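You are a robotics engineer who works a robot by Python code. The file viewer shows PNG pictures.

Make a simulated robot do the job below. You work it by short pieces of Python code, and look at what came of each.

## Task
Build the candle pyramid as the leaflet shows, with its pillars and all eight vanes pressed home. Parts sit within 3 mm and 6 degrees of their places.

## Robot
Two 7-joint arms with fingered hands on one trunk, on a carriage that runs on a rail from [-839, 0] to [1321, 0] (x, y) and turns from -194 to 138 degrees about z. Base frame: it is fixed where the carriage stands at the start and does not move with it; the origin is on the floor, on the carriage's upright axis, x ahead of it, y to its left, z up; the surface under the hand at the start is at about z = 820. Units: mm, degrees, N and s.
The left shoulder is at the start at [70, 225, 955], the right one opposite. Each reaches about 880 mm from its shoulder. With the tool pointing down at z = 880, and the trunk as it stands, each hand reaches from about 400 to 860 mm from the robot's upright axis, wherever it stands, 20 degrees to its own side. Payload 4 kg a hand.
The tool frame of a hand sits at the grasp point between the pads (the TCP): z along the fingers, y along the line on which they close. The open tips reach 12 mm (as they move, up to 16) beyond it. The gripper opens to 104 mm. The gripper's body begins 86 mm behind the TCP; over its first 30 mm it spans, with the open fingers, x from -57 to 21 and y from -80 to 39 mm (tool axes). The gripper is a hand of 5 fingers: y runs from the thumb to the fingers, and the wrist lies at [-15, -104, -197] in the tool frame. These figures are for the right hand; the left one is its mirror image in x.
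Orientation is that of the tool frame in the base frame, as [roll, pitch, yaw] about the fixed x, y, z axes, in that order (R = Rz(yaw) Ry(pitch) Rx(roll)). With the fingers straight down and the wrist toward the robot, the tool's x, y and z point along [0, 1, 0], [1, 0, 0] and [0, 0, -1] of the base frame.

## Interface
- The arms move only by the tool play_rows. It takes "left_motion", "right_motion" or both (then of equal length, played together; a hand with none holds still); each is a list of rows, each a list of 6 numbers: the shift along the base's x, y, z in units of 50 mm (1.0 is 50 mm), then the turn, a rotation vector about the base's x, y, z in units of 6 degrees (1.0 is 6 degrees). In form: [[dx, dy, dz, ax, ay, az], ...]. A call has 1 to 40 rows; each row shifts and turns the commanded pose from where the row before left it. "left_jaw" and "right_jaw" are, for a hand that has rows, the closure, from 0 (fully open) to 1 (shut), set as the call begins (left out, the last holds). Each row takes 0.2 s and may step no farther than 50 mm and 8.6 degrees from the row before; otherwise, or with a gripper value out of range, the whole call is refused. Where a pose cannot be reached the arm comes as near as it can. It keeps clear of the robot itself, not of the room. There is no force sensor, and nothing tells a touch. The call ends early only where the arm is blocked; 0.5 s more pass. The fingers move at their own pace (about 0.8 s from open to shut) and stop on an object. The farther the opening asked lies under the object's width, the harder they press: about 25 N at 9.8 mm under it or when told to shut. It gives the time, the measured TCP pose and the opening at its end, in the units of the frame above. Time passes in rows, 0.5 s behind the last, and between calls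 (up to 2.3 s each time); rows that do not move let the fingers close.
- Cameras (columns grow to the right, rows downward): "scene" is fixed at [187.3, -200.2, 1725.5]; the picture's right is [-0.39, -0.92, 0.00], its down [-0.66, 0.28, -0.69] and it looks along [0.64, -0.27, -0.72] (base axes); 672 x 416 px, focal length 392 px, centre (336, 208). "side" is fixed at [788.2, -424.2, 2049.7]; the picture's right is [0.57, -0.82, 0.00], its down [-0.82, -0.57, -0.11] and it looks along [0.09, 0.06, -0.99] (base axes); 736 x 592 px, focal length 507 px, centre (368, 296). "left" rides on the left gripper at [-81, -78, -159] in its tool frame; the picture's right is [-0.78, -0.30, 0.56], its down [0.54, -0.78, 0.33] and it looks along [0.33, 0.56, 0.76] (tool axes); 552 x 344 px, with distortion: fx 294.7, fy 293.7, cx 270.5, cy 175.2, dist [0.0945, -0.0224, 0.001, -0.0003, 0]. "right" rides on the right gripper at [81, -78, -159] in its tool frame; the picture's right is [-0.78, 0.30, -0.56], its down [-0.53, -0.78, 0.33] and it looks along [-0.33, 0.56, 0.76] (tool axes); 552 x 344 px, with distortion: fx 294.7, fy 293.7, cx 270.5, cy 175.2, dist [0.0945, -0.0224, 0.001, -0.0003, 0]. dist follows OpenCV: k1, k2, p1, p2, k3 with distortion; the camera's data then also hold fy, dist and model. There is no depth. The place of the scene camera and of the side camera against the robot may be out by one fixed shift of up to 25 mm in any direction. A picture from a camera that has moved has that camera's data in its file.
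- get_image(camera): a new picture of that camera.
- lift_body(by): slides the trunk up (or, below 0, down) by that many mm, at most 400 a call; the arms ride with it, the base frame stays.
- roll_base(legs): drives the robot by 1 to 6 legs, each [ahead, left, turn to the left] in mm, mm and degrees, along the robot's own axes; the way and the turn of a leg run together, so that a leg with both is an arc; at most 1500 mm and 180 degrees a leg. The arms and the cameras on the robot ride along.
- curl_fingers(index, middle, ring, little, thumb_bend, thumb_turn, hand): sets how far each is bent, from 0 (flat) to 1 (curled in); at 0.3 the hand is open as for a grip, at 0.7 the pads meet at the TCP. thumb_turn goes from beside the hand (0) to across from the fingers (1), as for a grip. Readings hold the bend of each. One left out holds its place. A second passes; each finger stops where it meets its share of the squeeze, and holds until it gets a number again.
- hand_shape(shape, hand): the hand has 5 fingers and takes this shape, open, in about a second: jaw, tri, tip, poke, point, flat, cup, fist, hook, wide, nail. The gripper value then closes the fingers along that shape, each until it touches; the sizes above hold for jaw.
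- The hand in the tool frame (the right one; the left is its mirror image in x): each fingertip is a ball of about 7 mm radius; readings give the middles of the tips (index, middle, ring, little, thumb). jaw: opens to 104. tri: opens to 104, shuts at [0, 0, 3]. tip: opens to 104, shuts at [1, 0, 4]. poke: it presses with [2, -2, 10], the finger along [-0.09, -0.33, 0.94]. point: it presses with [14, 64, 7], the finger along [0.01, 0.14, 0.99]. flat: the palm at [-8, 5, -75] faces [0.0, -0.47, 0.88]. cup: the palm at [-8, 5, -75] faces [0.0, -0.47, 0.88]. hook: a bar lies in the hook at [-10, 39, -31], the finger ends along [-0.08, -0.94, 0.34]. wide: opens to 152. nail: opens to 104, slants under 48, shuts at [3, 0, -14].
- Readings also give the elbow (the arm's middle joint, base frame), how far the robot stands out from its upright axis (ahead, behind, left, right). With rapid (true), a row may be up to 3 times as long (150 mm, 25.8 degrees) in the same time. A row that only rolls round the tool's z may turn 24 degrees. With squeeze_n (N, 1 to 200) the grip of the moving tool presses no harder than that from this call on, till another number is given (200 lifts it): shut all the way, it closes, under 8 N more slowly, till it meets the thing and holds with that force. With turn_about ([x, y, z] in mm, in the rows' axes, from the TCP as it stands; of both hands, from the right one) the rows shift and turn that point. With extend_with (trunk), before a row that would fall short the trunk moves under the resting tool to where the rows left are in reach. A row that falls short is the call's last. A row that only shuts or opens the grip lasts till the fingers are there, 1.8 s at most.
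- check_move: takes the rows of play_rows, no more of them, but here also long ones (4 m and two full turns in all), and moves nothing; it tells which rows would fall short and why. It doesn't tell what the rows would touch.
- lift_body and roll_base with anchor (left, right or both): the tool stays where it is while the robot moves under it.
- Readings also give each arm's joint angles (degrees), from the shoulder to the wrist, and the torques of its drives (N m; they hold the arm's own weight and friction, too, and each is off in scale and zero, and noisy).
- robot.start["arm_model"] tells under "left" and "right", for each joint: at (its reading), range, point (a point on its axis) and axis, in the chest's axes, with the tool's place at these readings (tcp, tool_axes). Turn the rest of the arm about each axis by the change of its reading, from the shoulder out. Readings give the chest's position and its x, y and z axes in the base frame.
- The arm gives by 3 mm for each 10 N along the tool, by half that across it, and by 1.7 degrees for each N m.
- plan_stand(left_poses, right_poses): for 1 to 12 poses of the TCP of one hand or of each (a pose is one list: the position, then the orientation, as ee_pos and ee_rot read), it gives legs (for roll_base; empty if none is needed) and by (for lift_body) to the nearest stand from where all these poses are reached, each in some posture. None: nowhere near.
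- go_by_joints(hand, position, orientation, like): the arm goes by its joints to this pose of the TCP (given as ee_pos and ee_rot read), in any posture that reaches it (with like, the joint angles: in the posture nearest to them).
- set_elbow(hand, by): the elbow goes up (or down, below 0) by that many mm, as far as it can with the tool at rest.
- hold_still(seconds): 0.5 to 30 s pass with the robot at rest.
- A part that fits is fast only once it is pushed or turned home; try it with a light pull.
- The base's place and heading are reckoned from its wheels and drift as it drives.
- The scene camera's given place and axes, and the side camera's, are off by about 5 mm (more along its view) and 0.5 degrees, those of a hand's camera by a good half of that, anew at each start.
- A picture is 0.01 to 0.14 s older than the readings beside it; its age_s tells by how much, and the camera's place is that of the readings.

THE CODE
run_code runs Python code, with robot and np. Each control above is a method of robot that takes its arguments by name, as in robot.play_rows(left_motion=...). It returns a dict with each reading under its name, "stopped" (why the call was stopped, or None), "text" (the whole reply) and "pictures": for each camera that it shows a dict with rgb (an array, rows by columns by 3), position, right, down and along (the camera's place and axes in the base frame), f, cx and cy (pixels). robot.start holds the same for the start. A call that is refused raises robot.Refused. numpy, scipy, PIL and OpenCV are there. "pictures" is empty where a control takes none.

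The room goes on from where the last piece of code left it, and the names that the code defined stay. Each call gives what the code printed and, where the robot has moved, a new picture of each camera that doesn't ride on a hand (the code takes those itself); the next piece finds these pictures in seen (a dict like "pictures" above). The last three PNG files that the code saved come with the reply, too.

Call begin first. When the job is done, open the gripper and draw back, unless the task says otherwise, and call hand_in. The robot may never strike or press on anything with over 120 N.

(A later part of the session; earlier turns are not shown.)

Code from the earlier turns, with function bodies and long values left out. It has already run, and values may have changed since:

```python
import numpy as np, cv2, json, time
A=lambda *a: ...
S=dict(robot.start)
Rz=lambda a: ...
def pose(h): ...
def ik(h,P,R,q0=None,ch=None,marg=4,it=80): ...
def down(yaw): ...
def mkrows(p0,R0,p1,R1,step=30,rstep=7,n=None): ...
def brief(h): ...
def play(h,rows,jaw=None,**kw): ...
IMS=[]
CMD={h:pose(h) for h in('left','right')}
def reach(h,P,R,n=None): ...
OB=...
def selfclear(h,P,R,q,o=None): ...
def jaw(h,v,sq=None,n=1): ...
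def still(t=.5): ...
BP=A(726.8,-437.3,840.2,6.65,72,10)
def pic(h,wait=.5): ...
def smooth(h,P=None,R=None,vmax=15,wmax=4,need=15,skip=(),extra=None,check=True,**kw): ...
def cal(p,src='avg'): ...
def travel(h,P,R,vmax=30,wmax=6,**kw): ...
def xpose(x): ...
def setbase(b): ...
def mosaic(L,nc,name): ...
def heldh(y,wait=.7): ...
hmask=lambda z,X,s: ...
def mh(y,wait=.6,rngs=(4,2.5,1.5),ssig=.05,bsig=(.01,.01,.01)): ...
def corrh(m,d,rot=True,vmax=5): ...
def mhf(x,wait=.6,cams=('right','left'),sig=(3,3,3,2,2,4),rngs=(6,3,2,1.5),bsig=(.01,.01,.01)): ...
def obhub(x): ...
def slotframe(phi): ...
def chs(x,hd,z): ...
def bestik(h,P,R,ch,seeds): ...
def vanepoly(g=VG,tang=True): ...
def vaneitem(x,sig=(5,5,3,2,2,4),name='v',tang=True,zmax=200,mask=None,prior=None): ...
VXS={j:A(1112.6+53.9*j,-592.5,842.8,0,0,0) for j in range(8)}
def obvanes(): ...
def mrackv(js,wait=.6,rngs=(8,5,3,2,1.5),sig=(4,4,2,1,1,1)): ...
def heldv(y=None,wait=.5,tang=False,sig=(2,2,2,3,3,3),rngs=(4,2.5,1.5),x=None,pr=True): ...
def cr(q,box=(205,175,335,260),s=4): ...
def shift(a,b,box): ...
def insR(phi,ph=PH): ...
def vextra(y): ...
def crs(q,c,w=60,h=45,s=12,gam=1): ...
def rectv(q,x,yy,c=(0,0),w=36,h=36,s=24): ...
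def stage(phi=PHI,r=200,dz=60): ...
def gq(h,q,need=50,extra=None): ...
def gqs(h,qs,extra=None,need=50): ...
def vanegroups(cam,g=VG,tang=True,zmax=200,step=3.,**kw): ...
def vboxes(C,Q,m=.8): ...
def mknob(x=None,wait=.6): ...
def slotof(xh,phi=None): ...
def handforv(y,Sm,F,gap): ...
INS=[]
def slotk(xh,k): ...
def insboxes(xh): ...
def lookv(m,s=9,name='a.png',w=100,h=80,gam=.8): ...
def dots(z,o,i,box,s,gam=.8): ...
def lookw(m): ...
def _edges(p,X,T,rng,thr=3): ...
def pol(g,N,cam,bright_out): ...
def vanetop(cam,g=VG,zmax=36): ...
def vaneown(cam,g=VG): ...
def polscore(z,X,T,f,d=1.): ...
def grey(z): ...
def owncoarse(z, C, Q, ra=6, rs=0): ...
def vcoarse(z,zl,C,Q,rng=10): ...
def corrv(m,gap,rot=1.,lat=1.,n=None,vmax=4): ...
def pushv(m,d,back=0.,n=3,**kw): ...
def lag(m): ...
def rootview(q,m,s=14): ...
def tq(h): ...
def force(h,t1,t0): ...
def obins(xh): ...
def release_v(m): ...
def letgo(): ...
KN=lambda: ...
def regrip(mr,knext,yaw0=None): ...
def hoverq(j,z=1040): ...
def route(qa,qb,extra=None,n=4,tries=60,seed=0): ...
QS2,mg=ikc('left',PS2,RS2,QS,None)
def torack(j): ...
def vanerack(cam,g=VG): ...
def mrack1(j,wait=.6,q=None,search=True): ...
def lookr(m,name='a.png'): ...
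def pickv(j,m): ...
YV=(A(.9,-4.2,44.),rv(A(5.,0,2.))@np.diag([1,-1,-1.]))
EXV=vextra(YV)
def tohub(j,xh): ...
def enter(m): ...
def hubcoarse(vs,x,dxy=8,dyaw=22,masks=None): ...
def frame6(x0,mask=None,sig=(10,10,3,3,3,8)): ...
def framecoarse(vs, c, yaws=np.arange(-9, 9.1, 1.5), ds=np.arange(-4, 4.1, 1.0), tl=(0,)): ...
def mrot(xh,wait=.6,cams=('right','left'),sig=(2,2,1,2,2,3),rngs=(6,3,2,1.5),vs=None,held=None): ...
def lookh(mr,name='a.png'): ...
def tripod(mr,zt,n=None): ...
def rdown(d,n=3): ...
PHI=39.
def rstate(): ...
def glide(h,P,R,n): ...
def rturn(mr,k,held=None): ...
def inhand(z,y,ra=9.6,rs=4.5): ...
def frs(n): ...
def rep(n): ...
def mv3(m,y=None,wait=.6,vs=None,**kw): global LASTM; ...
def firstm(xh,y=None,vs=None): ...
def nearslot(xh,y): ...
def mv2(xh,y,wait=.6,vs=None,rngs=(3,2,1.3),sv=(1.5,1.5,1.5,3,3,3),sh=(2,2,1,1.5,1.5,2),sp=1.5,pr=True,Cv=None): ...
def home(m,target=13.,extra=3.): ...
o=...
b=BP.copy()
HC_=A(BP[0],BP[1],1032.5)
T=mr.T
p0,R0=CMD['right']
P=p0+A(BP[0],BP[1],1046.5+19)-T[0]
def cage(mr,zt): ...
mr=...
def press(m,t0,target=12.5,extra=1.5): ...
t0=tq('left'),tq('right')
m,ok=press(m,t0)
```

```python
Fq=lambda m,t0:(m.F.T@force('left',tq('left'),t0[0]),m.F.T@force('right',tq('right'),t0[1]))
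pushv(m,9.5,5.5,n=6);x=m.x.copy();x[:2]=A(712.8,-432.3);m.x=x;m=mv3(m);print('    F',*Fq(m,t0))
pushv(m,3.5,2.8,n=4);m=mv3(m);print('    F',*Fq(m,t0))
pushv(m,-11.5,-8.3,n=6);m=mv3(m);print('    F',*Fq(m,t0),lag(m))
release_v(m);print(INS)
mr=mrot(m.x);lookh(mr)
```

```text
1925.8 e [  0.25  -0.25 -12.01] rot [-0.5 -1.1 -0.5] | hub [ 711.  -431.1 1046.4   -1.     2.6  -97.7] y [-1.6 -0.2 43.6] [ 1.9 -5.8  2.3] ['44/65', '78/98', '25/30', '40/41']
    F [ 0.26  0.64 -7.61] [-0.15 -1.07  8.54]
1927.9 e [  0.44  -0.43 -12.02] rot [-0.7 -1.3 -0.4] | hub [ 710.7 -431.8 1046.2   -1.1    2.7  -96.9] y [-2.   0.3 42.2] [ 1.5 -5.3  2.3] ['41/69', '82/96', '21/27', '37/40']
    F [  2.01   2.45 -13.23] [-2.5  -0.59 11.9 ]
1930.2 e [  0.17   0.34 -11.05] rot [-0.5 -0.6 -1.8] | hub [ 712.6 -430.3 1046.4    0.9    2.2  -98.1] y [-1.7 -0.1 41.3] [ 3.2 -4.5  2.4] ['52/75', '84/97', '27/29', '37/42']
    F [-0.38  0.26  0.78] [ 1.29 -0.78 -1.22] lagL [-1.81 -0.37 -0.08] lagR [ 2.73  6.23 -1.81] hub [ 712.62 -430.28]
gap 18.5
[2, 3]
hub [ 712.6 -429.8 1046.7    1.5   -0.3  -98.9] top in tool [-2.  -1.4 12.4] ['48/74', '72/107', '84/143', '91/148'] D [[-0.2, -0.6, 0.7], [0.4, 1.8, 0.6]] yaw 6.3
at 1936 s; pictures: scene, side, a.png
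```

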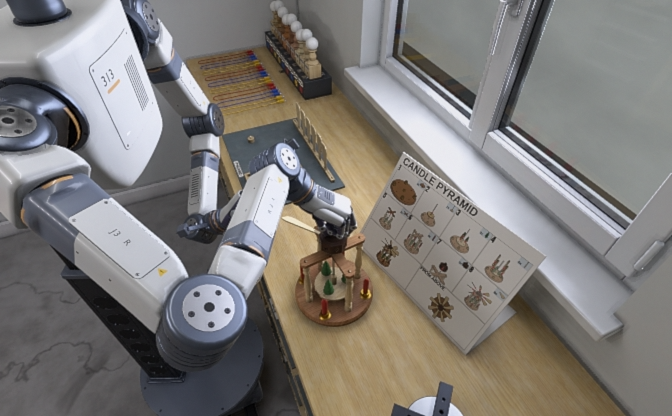

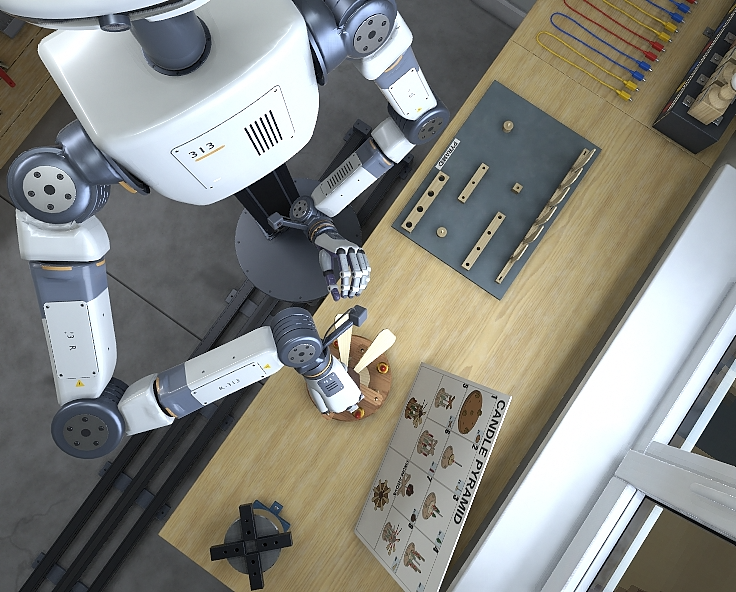

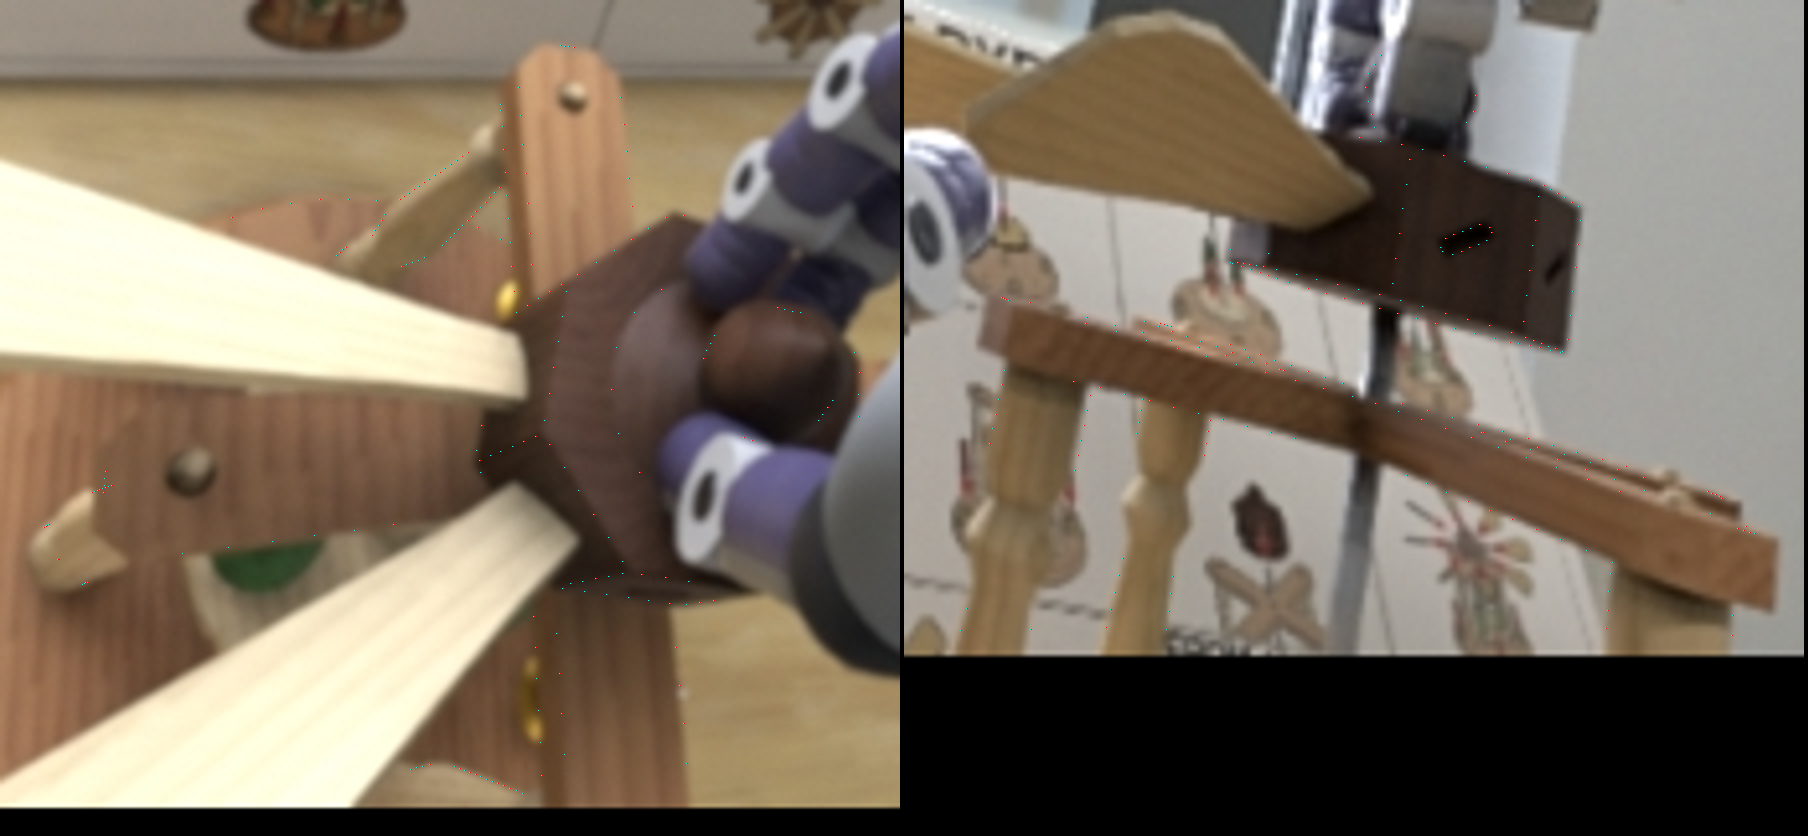

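```python
def mrot2(xh,**kw):
    mr=mrot(xh,**kw);d=mr.o['inl'];f=[(lambda a:int(a[0])/max(1,int(a[1])))(d[k].split('/')) for k in('r0h','l1h')]
    if min(f)<.45:
        x=xh.copy();x[:2]=BP[:2];x[2]=1046.5;x[3:5]=0;x=hubcoarse(mr.raw,x,3,15);kw['vs']=mr.raw;kw['sig']=(2,2,1,3,3,3);mr=mrot(x,**kw);d=mr.o['inl']
        f=[(lambda a:int(a[0])/max(1,int(a[1])))(d[k].split('/')) for k in('r0h','l1h')]
        if min(f)<.45: raise RuntimeError('hub lost')
    return mr
YW=-113.
def nextslot(mr,k,held=None):
    lz=pose('right')[0][2]-CMD['right'][0][2];rdown(-(lz+3.5),n=5);jaw('right',.70,sq=12,n=2);rdown(-2.5,n=2)
    a=(PHI-(mr.x[5]+45*k)+180)%360-180
    p0,R0=CMD['right'];glide('right',p0,down(YW-a),max(3,int(abs(a)/3.5)))
    mr=mrot2(mr.x,sig=(2,2,1,3,3,4),held=held);cage(mr,16.5);jaw('right',.84,sq=12,n=3);rdown(5,n=4)
    mr=mrot2(mr.x,sig=(2,2,1,3,3,4),held=held)
    a=(PHI-(mr.x[5]+45*k)+180)%360-180;print('turn',a);assert abs(a)<62
    p0,R0=CMD['right'];c=A(BP[0],BP[1],0)-mr.T[0]*A(1,1,0);glide('right',p0+c*.7,Rz(a)@R0,max(3,int(abs(a)/2.5)))
    x=mr.x.copy();x[5]+=a;x[3:5]=(Rz(a)@A(x[3],x[4],0))[:2]
    mr=mrot2(x,sig=(2,2,1,3,3,4),rngs=(7,4,2,1.5),held=held);print('slot az %.1f'%(mr.x[5]+45*k),brief('right'),'lag',pose('right')[0]-CMD['right'][0]);obins(mr.x);return mr
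mr=nextslot(mr,4);lookh(mr)
```

```text
hub [ 713.7 -429.4 1046.9   -0.2    2.8  -93.1] top in tool [ 0.5 -1.2 18.5] ['44/93', '74/89', '96/188', '94/148'] D [[-0.1, -0.3, -0.0], [0.2, 1.8, 0.4]] yaw 6.2
hub [ 713.3 -429.3 1046.8    1.3    3.4  -91.4] top in tool [-0.2 -0.8 13.8] ['31/88', '76/102', '107/190', '95/148'] D [[-0.4, -1.5, 1.0], [0.3, 1.6, 0.4]] yaw 6.2
[[35.34  2.    3.    3.  ]
 [35.25  2.    2.    3.  ]
 [34.58  2.    3.    0.  ]]
hub [ 713.3 -429.2 1046.9    1.3    3.4  -91.4] top in tool [-0.2 -0.8 13.8] ['31/88', '77/102', '107/192', '94/148'] D [[-0.4, -1.4, 1.0], [0.3, 1.6, 0.4]] yaw 6.2
Traceback (most recent call last):
  File "code311", line 19, in <module>
    mr=nextslot(mr,4);lookh(mr)
  File "code311", line 14, in nextslot
    mr=mrot2(mr.x,sig=(2,2,1,3,3,4),held=held)
  File "code311", line 6, in mrot2
    if min(f)<.45: raise RuntimeError('hub lost')
                   ^^^^^^^^^^^^^^^^^^^^^^^^^^^^^^
RuntimeError: hub lost
at 1948 s; pictures: scene, side
```

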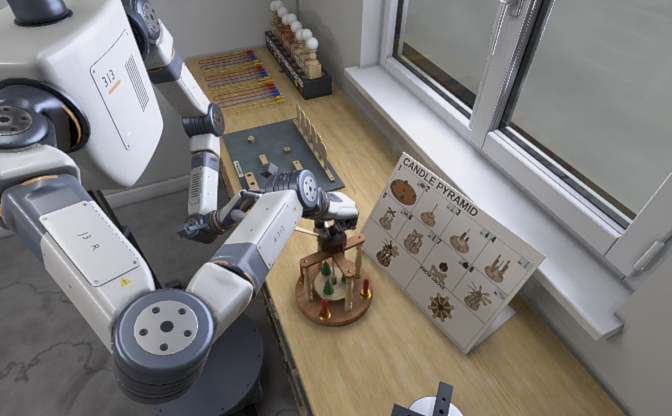

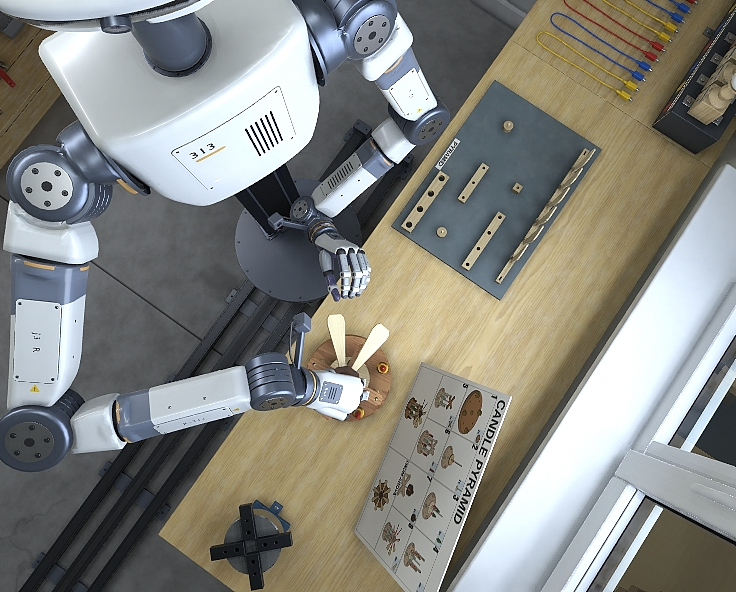

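```python
Lr=[p for p in IMS if p['cam']=='right'][-1];Ll=[p for p in IMS if p['cam']=='left'][-1]
mr=mrot(A(713.3,-429.3,1046.8,1.3,3.4,-91.4),vs=[cal(Lr),cal(Ll)]);mosaic([dots(mr.vs[0],mr.o,0,(150,170,330,320),6),dots(mr.vs[1],mr.o,1,(300,190,420,300),7)],2,'a.png')
```

```text
hub [ 713.3 -429.3 1046.6    2.     3.   -91.7] top in tool [-0.2 -0.9 14. ] ['40/88', '54/78', '107/192', '95/148'] D [[-0.5, -1.5, 0.9], [0.3, 1.5, 0.3]] yaw 6.2
at 1948 s; pictures: a.png
```

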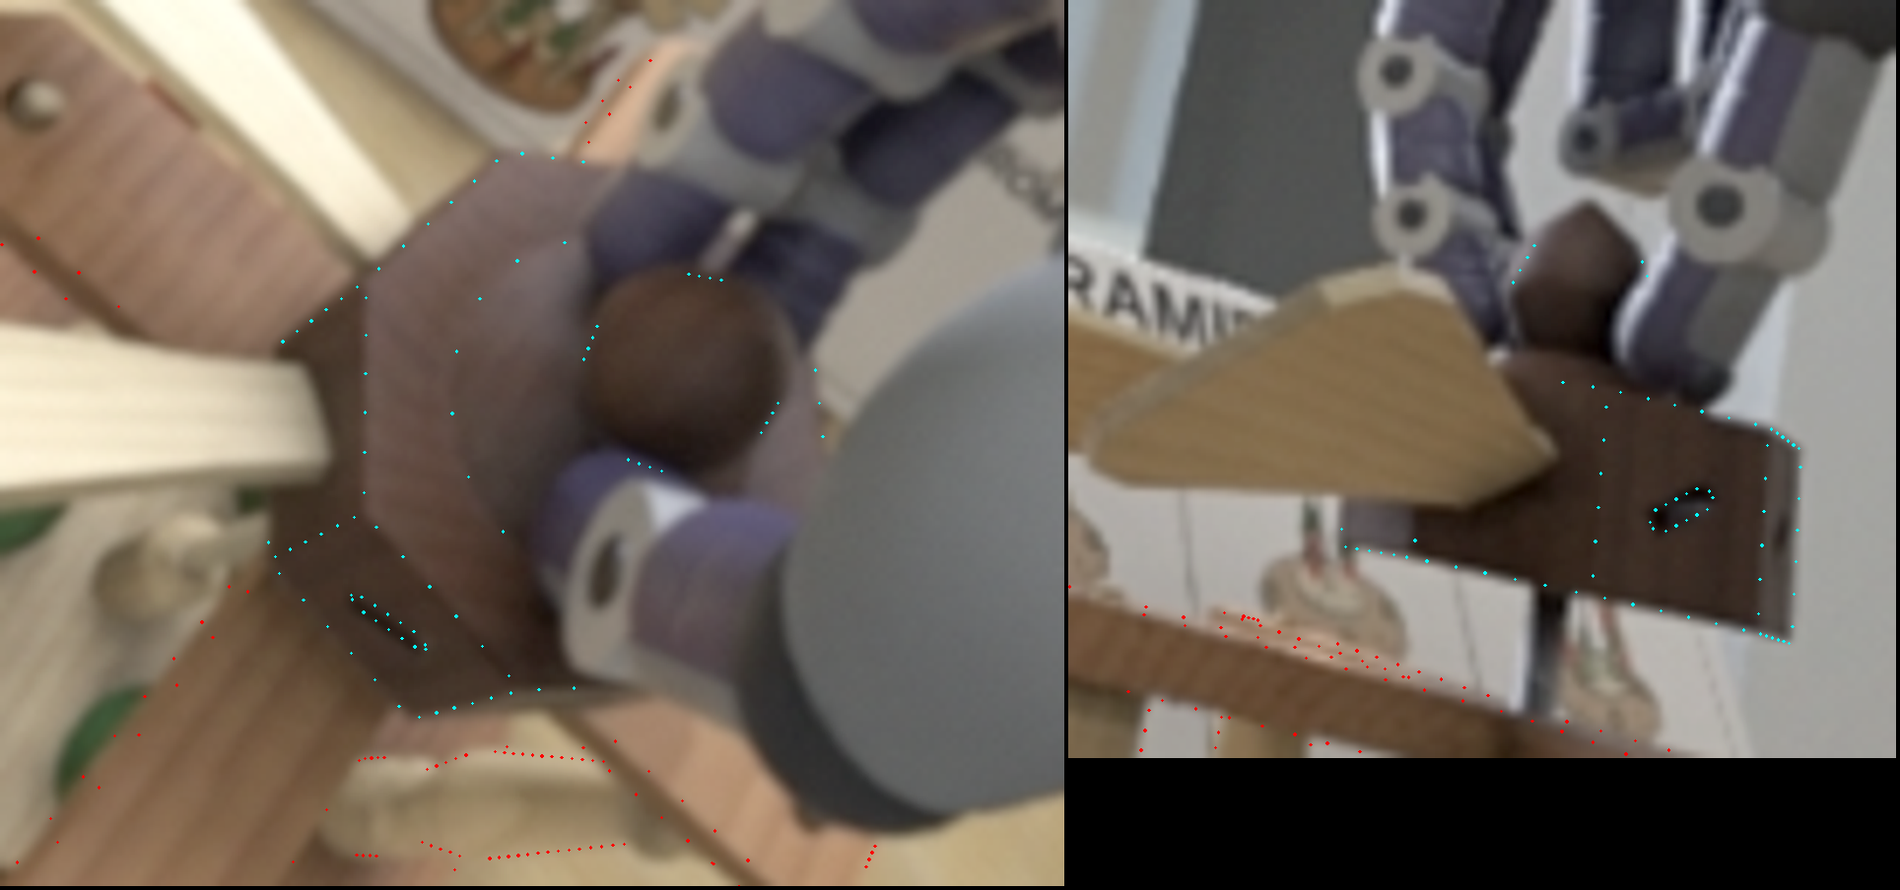

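```python
def mrot2(xh,**kw):
    def good(mr): d=mr.o['inl'];f=[(lambda a:int(a[0])/max(1,int(a[1])))(d[k].split('/')) for k in('r0h','l1h')];return f[0]>.3 and f[1]>.45 and f[0]+f[1]>.95
    mr=mrot(xh,**kw)
    if not good(mr):
        x=xh.copy();x[:2]=BP[:2];x[2]=1046.5;x[3:5]=0;x=hubcoarse(mr.raw,x,3,15);kw['vs']=mr.raw;kw['sig']=(2,2,1,3,3,3);mr=mrot(x,**kw)
        if not good(mr): raise RuntimeError('hub lost')
    return mr
def turnto(mr,k,held=None):
    a=(PHI-(mr.x[5]+45*k)+180)%360-180;print('turn',a);assert abs(a)<62
    p0,R0=CMD['right'];c=A(BP[0],BP[1],0)-mr.T[0]*A(1,1,0);glide('right',p0+c*.7,Rz(a)@R0,max(3,int(abs(a)/2.5)))
    x=mr.x.copy();x[5]+=a;x[3:5]=(Rz(a)@A(x[3],x[4],0))[:2]
    mr=mrot2(x,sig=(2,2,1,3,3,4),rngs=(7,4,2,1.5),held=held);print('slot az %.1f'%(mr.x[5]+45*k),brief('right'),'lag',pose('right')[0]-CMD['right'][0]);obins(mr.x);return mr
def nextslot(mr,k,held=None):
    lz=pose('right')[0][2]-CMD['right'][0][2];rdown(-(lz+3.5),n=5);jaw('right',.70,sq=12,n=2);rdown(-2.5,n=2)
    need=lambda:(PHI-(mr.x[5]+45*k)+180)%360-180
    a=need();p0,R0=CMD['right'];glide('right',p0,down(YW-a),max(3,int(abs(a)/3.5)))
    mr=mrot2(mr.x,sig=(2,2,1,3,3,4),held=held)
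    if abs(need()-a)>3: glide('right',p0,down(YW-need()),4);mr=mrot2(mr.x,sig=(2,2,1,3,3,4),held=held)
    cage(mr,16.5);jaw('right',.84,sq=12,n=3);rdown(5,n=4)
    mr=mrot2(mr.x,sig=(2,2,1,3,3,4),held=held);return turnto(mr,k,held)
PHI=40.;mr=turnto(mr,4);lookh(mr,'b.png')
for j in range(2,7): VXS[j][:2]=A(1112+54.1*j,-592.5)
obvanes();torack(6);mk1=mrack1(6);mosaic([lookr(mk1)],1,'a.png')
```

```text
turn -48.31945411828195
hub [ 711.9 -427.5 1046.7   -0.4   -3.1 -134.6] top in tool [-1.8 -2.4 15.5] ['23/91', '58/136', '91/139', '95/148'] D [[0.5, -0.2, 2.2], [0.1, 1.1, 0.2]] yaw 6.2
[[41.26  0.    3.   15.  ]
 [40.71  0.    2.   15.  ]
 [40.54 -1.    3.   15.  ]]
hub [ 710.9 -428.6 1046.9    0.1   -3.4 -121.7] top in tool [-1.9 -1.9 14.4] ['44/77', '90/123', '102/136', '93/148'] D [[-0.1, -1.0, 1.3], [0.1, 1.5, 0.3]] yaw 6.3
slot az 58.3 right pos [ 712.1 -428.6 1059.6] rot [179.8  -0.1 -28.9] gap 14.2 q [ 60.  34. -83. 118.  26. -91.  88.] lag [-0.54 -0.77  2.5 ]
left pos [1024.7 -361.4 1149.4] rot [ 90.1  29.9 -71.9] gap 18.5 q [ 21.  70. -98. 120.  60.  86.  -1.] (np.float64(161.9), 'krack')
route [ 33.  79. -77. 106.  71.  32.   5.] ((np.float64(127.5), 'v1'), (np.float64(89.9), 'v2'), 170, 282, 1079, 1053)
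jpath (np.float64(157.0), 'krack') 169 1105
left pos [1013.2 -439.9 1104.6] rot [108.4  20.5 -66. ] gap 18.5 q [ 24.  74. -86. 114.  63.  64.   3.] None elbow [1433.4, -309.6, 1292.9]
jpath (np.float64(153.1), 'v1') 180 1079
left pos [1034.8 -537.8 1079.5] rot [125.1  13.  -57.2] gap 18.2 q [ 31.  77. -81. 109.  69.  42.   4.] None elbow [1436.0, -317.0, 1319.3]
jpath (np.float64(94.1), 'v1') 239 1061
left pos [1124.6 -611.3 1060.7] rot [144.1   9.3 -44.4] gap 18.2 q [ 36.  84. -77. 104.  72.  21.  10.] None elbow [1454.4, -303.7, 1353.9]
jpath (np.float64(89.8), 'v2') 321 1053
left pos [1275.1 -627.6 1054.9] rot [164.8   5.9 -24.4] gap 18.2 q [ 38.  96. -76. 101.  79.   0.  16.] None elbow [1473.8, -270.3, 1410.4]
jpath (np.float64(94.2), 'v3') 398 1055
left pos [1433.  -590.9 1083.3] rot [-179.9    0.1   -0.2] gap 18.2 q [ 45. 107. -79.  98.  80. -21.  26.] None elbow [1478.8, -220.4, 1457.6]
6 [1435.68 -592.46  842.82    0.09    0.5    -0.03] ['35/53'] in tool [  0.69  -0.55 142.5 ]
at 1964 s; pictures: scene, side, b.png, a.png
```

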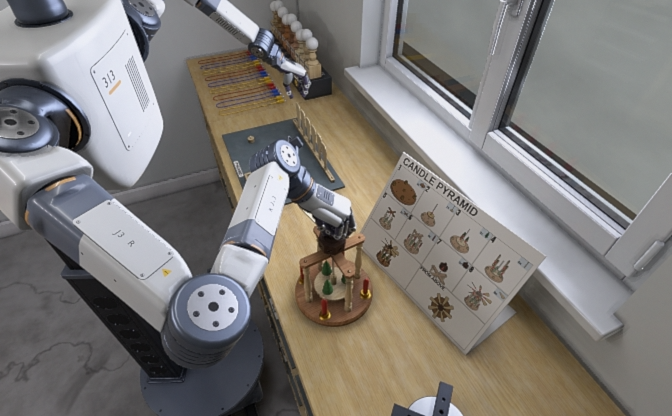

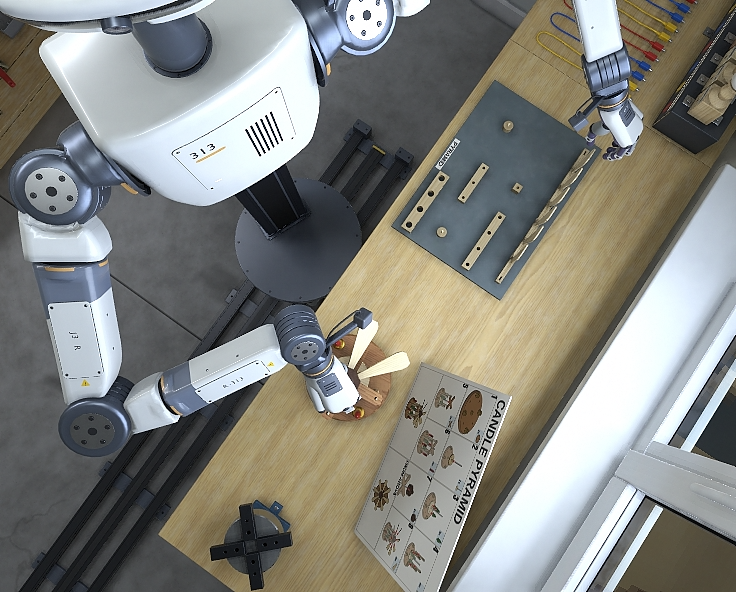

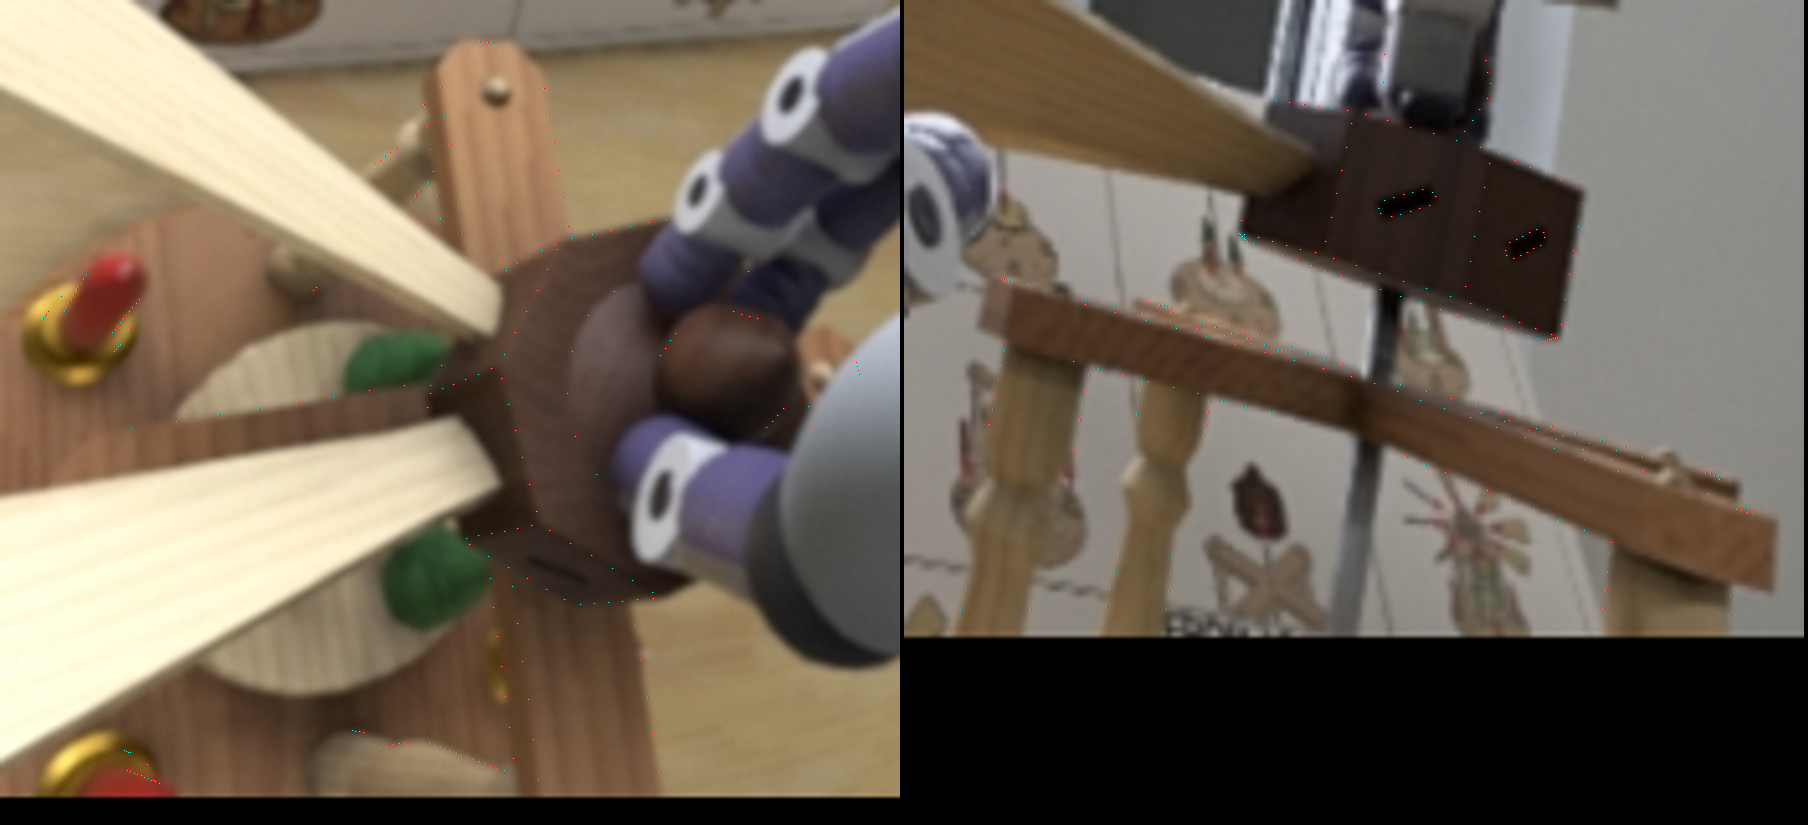

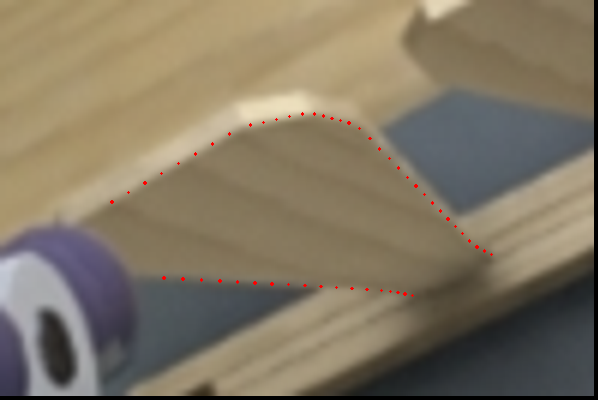

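```python
q=pickv(6,mk1)
def tostage(j):
    del VXS[j];obvanes()
    smooth('left',A(CMD['left'][0][0],CMD['left'][0][1],1085),vmax=20,check=False)
    if not gqs('left',route(A(S['left_joint angles']),QS2,EXV),EXV,need=45): raise RuntimeError('route')
    er,u,n=slotframe(PHI);P,R=handforv(YV,HC_+er*29.8,np.c_[u,n,er],118);travel('left',P,R,need=12,extra=EXV,vmax=25)
    z=pic('left',.5);y,im=inhand(z,YV,6,3);return y,im
y,im=tostage(6);mr=mrot2(mr.x,held=y);lookh(mr,'b.png');mosaic([im],1,'c.png')
```

```text
6 [1435.9  -591.55  842.92    0.38    0.33   -0.5 ] ['43/53'] in tool [ 0.71  0.59 81.67]
6 [1435.7  -591.62  843.03    0.51    0.48   -0.59] ['35/46'] in tool [ 0.57 -2.35 44.45]
last correction [-0.34  1.36  0.52]
gap 0.1
route [ 17.  82. -36. 105.  47.  26.  17.] ((np.float64(85.7), 'v5'), (np.float64(148.9), 'w2_4'), 306, 162, 1087, 1150)
jpath (np.float64(85.1), 'v5') 399 1087
left pos [1272.7 -678.1 1132.2] rot [157.4  -1.5 -27.1] gap 0.0 q [ 38.  96. -66. 100.  70.  -2.  19.] None elbow [1473.4, -271.2, 1425.7]
jpath (np.float64(118.2), 'sill') 330 1132
left pos [1124.2 -684.7 1207.9] rot [132.6  -7.9 -47.5] gap 0.0 q [ 36.  87. -59. 104.  56.  18.  16.] None elbow [1460.3, -301.2, 1385.7]
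jpath (np.float64(157.4), 'leaf') 252 1201
left pos [1039.4 -600.  1201.9] rot [116.7  -5.2 -60.9] gap 0.0 q [ 11.  78. -40. 108.  47.  36.  15.] None elbow [1451.7, -298.2, 1330.5]
jpath (np.float64(149.9), 'w2_4') 167 1159
left pos [1010.2 -466.  1157.8] rot [105.   11.7 -69.2] gap 0.0 q [ -4.  72. -46. 114.  48.  54.  12.] None elbow [1449.6, -274.5, 1288.3]
jpath (np.float64(149.2), 'w2_4') 158 1155
left pos [1023.5 -360.3 1160.6] rot [ 90.   30.  -72.1] gap 0.0 q [-19.  66. -51. 119.  50.  72.   8.] None elbow [1448.5, -225.6, 1261.4]
left pos [ 865.3 -299.8 1033.6] rot [ 84.8  36.9 -50.5] gap 0.0 q [-15.  15. -59.  84.  43.  83.  -8.] (np.float64(71.9), 'w3_4')
own search [31.2 -2.4 -0.6  3.  -1.5]
in hand [ 1.7 -2.5 42.6] [2.8 0.2 1.3] {'l0v': '41/56'}
hub [ 711.8 -427.9 1046.8    0.5   -2.1 -128.1] top in tool [-0.6 -2.5 14.1] ['45/76', '84/124', '90/124', '72/133'] D [[-0.3, -0.5, 2.0], [-1.2, 0.3, -0.5]] yaw 6.2
at 1991 s; pictures: scene, side, a.png, b.png, c.png
```

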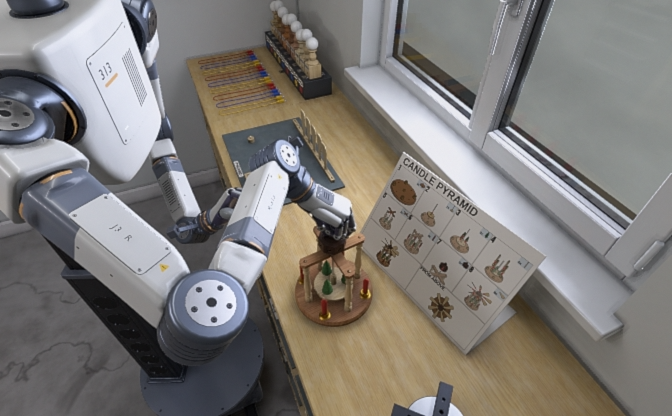

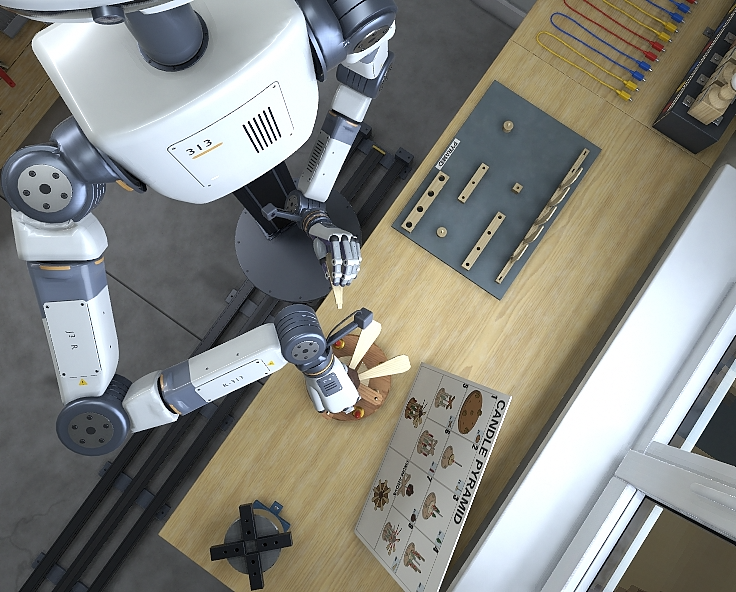

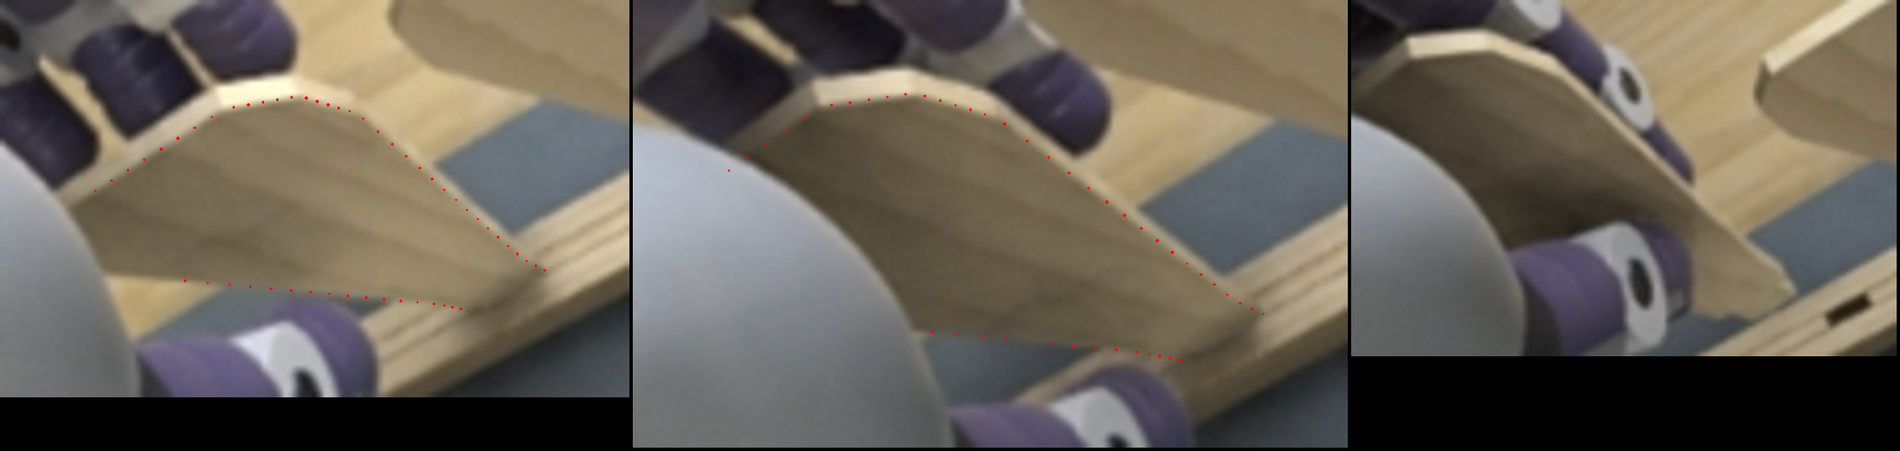

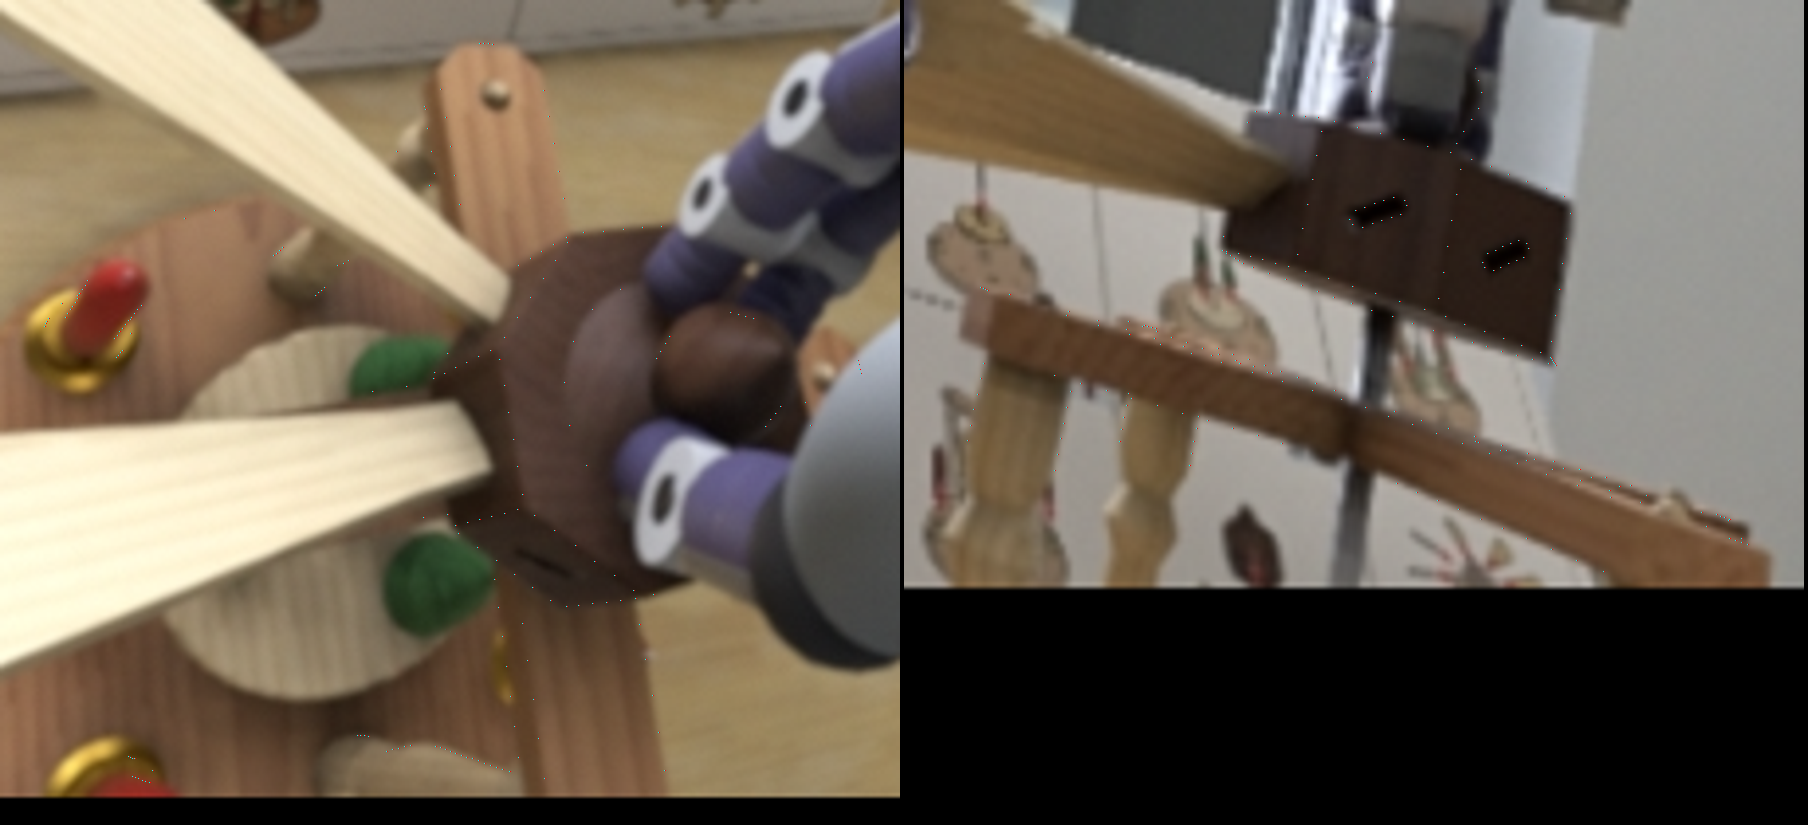

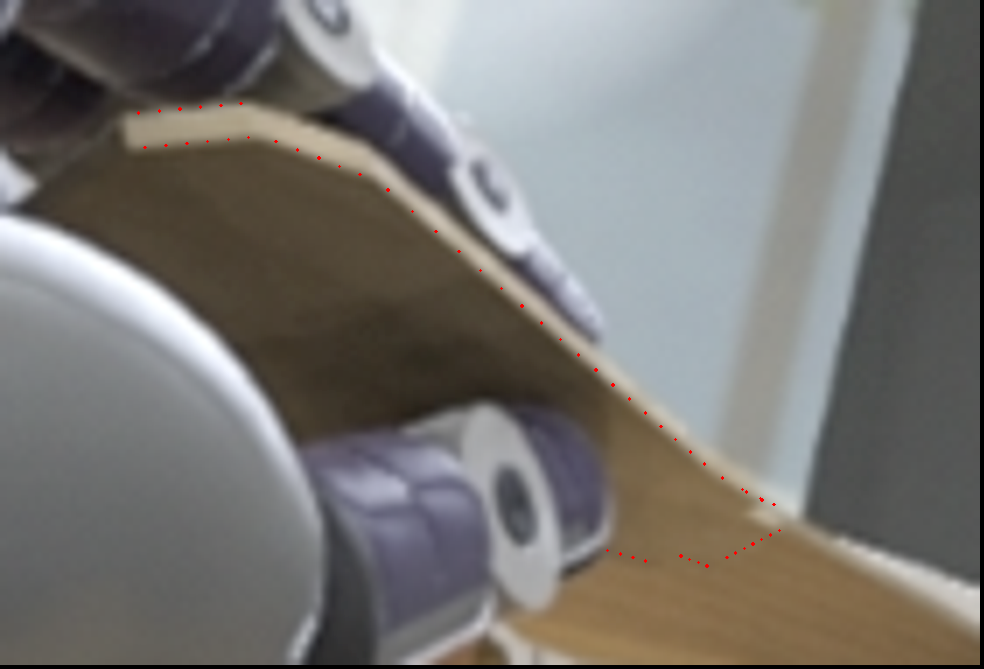

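```python
def nextslot(mr,k,held=None):
    lz=pose('right')[0][2]-CMD['right'][0][2];rdown(-(max(lz,0)+2.5),n=4);jaw('right',.68,sq=12,n=2)
    need=lambda:(PHI-(mr.x[5]+45*k)+180)%360-180
    a=need();p0,R0=CMD['right'];glide('right',p0+A(0,0,1.5),down(YW-a),max(3,int(abs(a)/3.5)))
    mr=mrot2(mr.x,sig=(2,2,1,3,3,4),held=held)
    if abs(need()-a)>3: glide('right',CMD['right'][0],down(YW-need()),4);mr=mrot2(mr.x,sig=(2,2,1,3,3,4),held=held)
    tripod(mr,13);rdown(5.5,n=4)
    mr=mrot2(mr.x,sig=(2,2,1,3,3,4),held=held)
    mr=turnto(mr,k,held)
    if abs(need())>4: mr=turnto(mr,k,held)
    return mr
def cagein(mr,held=None,lz=5.5):
    jaw('right',.76,sq=12,n=2);print('gap',jaw('right',.84,sq=12,n=3),A(S['right_fingertips'])[[0,1,4]].ravel())
    still(.5);l=pose('right')[0][2]-CMD['right'][0][2];print('lag',l)
    if lz-l>.8: rdown(lz-l)
    mr=mrot2(mr.x,held=held);print('lag',pose('right')[0]-CMD['right'][0]);obins(mr.x);return mr
mr=nextslot(mr,4,y);mr=cagein(mr,y);lookh(mr)
```

```text
hub [ 714.  -430.5 1046.6    1.1    2.8 -130. ] top in tool [ 2.7  0.2 17.5] ['64/104', '72/99', '100/178', '80/131'] D [[-0.4, -0.4, 0.5], [-0.8, 1.2, -0.5]] yaw 6.2
hub [ 713.7 -430.  1046.5    0.3    1.2 -131. ] top in tool [ 1.6 -1.2 10.5] ['67/98', '86/110', '95/169', '78/132'] D [[0.2, 0.1, -0.3], [-0.5, 2.0, -0.3]] yaw 6.1
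turn -8.983717403905445
hub [ 713.8 -428.6 1046.6    0.2    1.8 -137.3] top in tool [ 1.2 -1.9 10.9] ['58/90', '88/110', '88/141', '81/132'] D [[-0.7, -0.7, 0.1], [-0.4, 2.1, -0.4]] yaw 6.2
slot az 42.7 right pos [ 712.5 -428.1 1058.3] rot [179.7  -0.3 -20. ] gap 31.0 q [ 60.  37. -86. 118.  26. -82.  82.] lag [-0.28 -0.57  5.41]
gap 19.4 [  8.1  14.4   2.5  -8.8  14.6   2.7   0.6 -14.5   2.6]
lag 5.5120988806475
hub [ 713.1 -429.8 1046.8    1.3   -0.5 -137.3] top in tool [ 1.8 -0.6 12.3] ['64/95', '93/134', '91/144', '82/131'] D [[-0.8, -0.6, 0.5], [-0.5, 2.3, -0.2]] yaw 6.1
lag [-0.78 -0.67  5.41]
at 2003 s; pictures: scene, side, a.png
```

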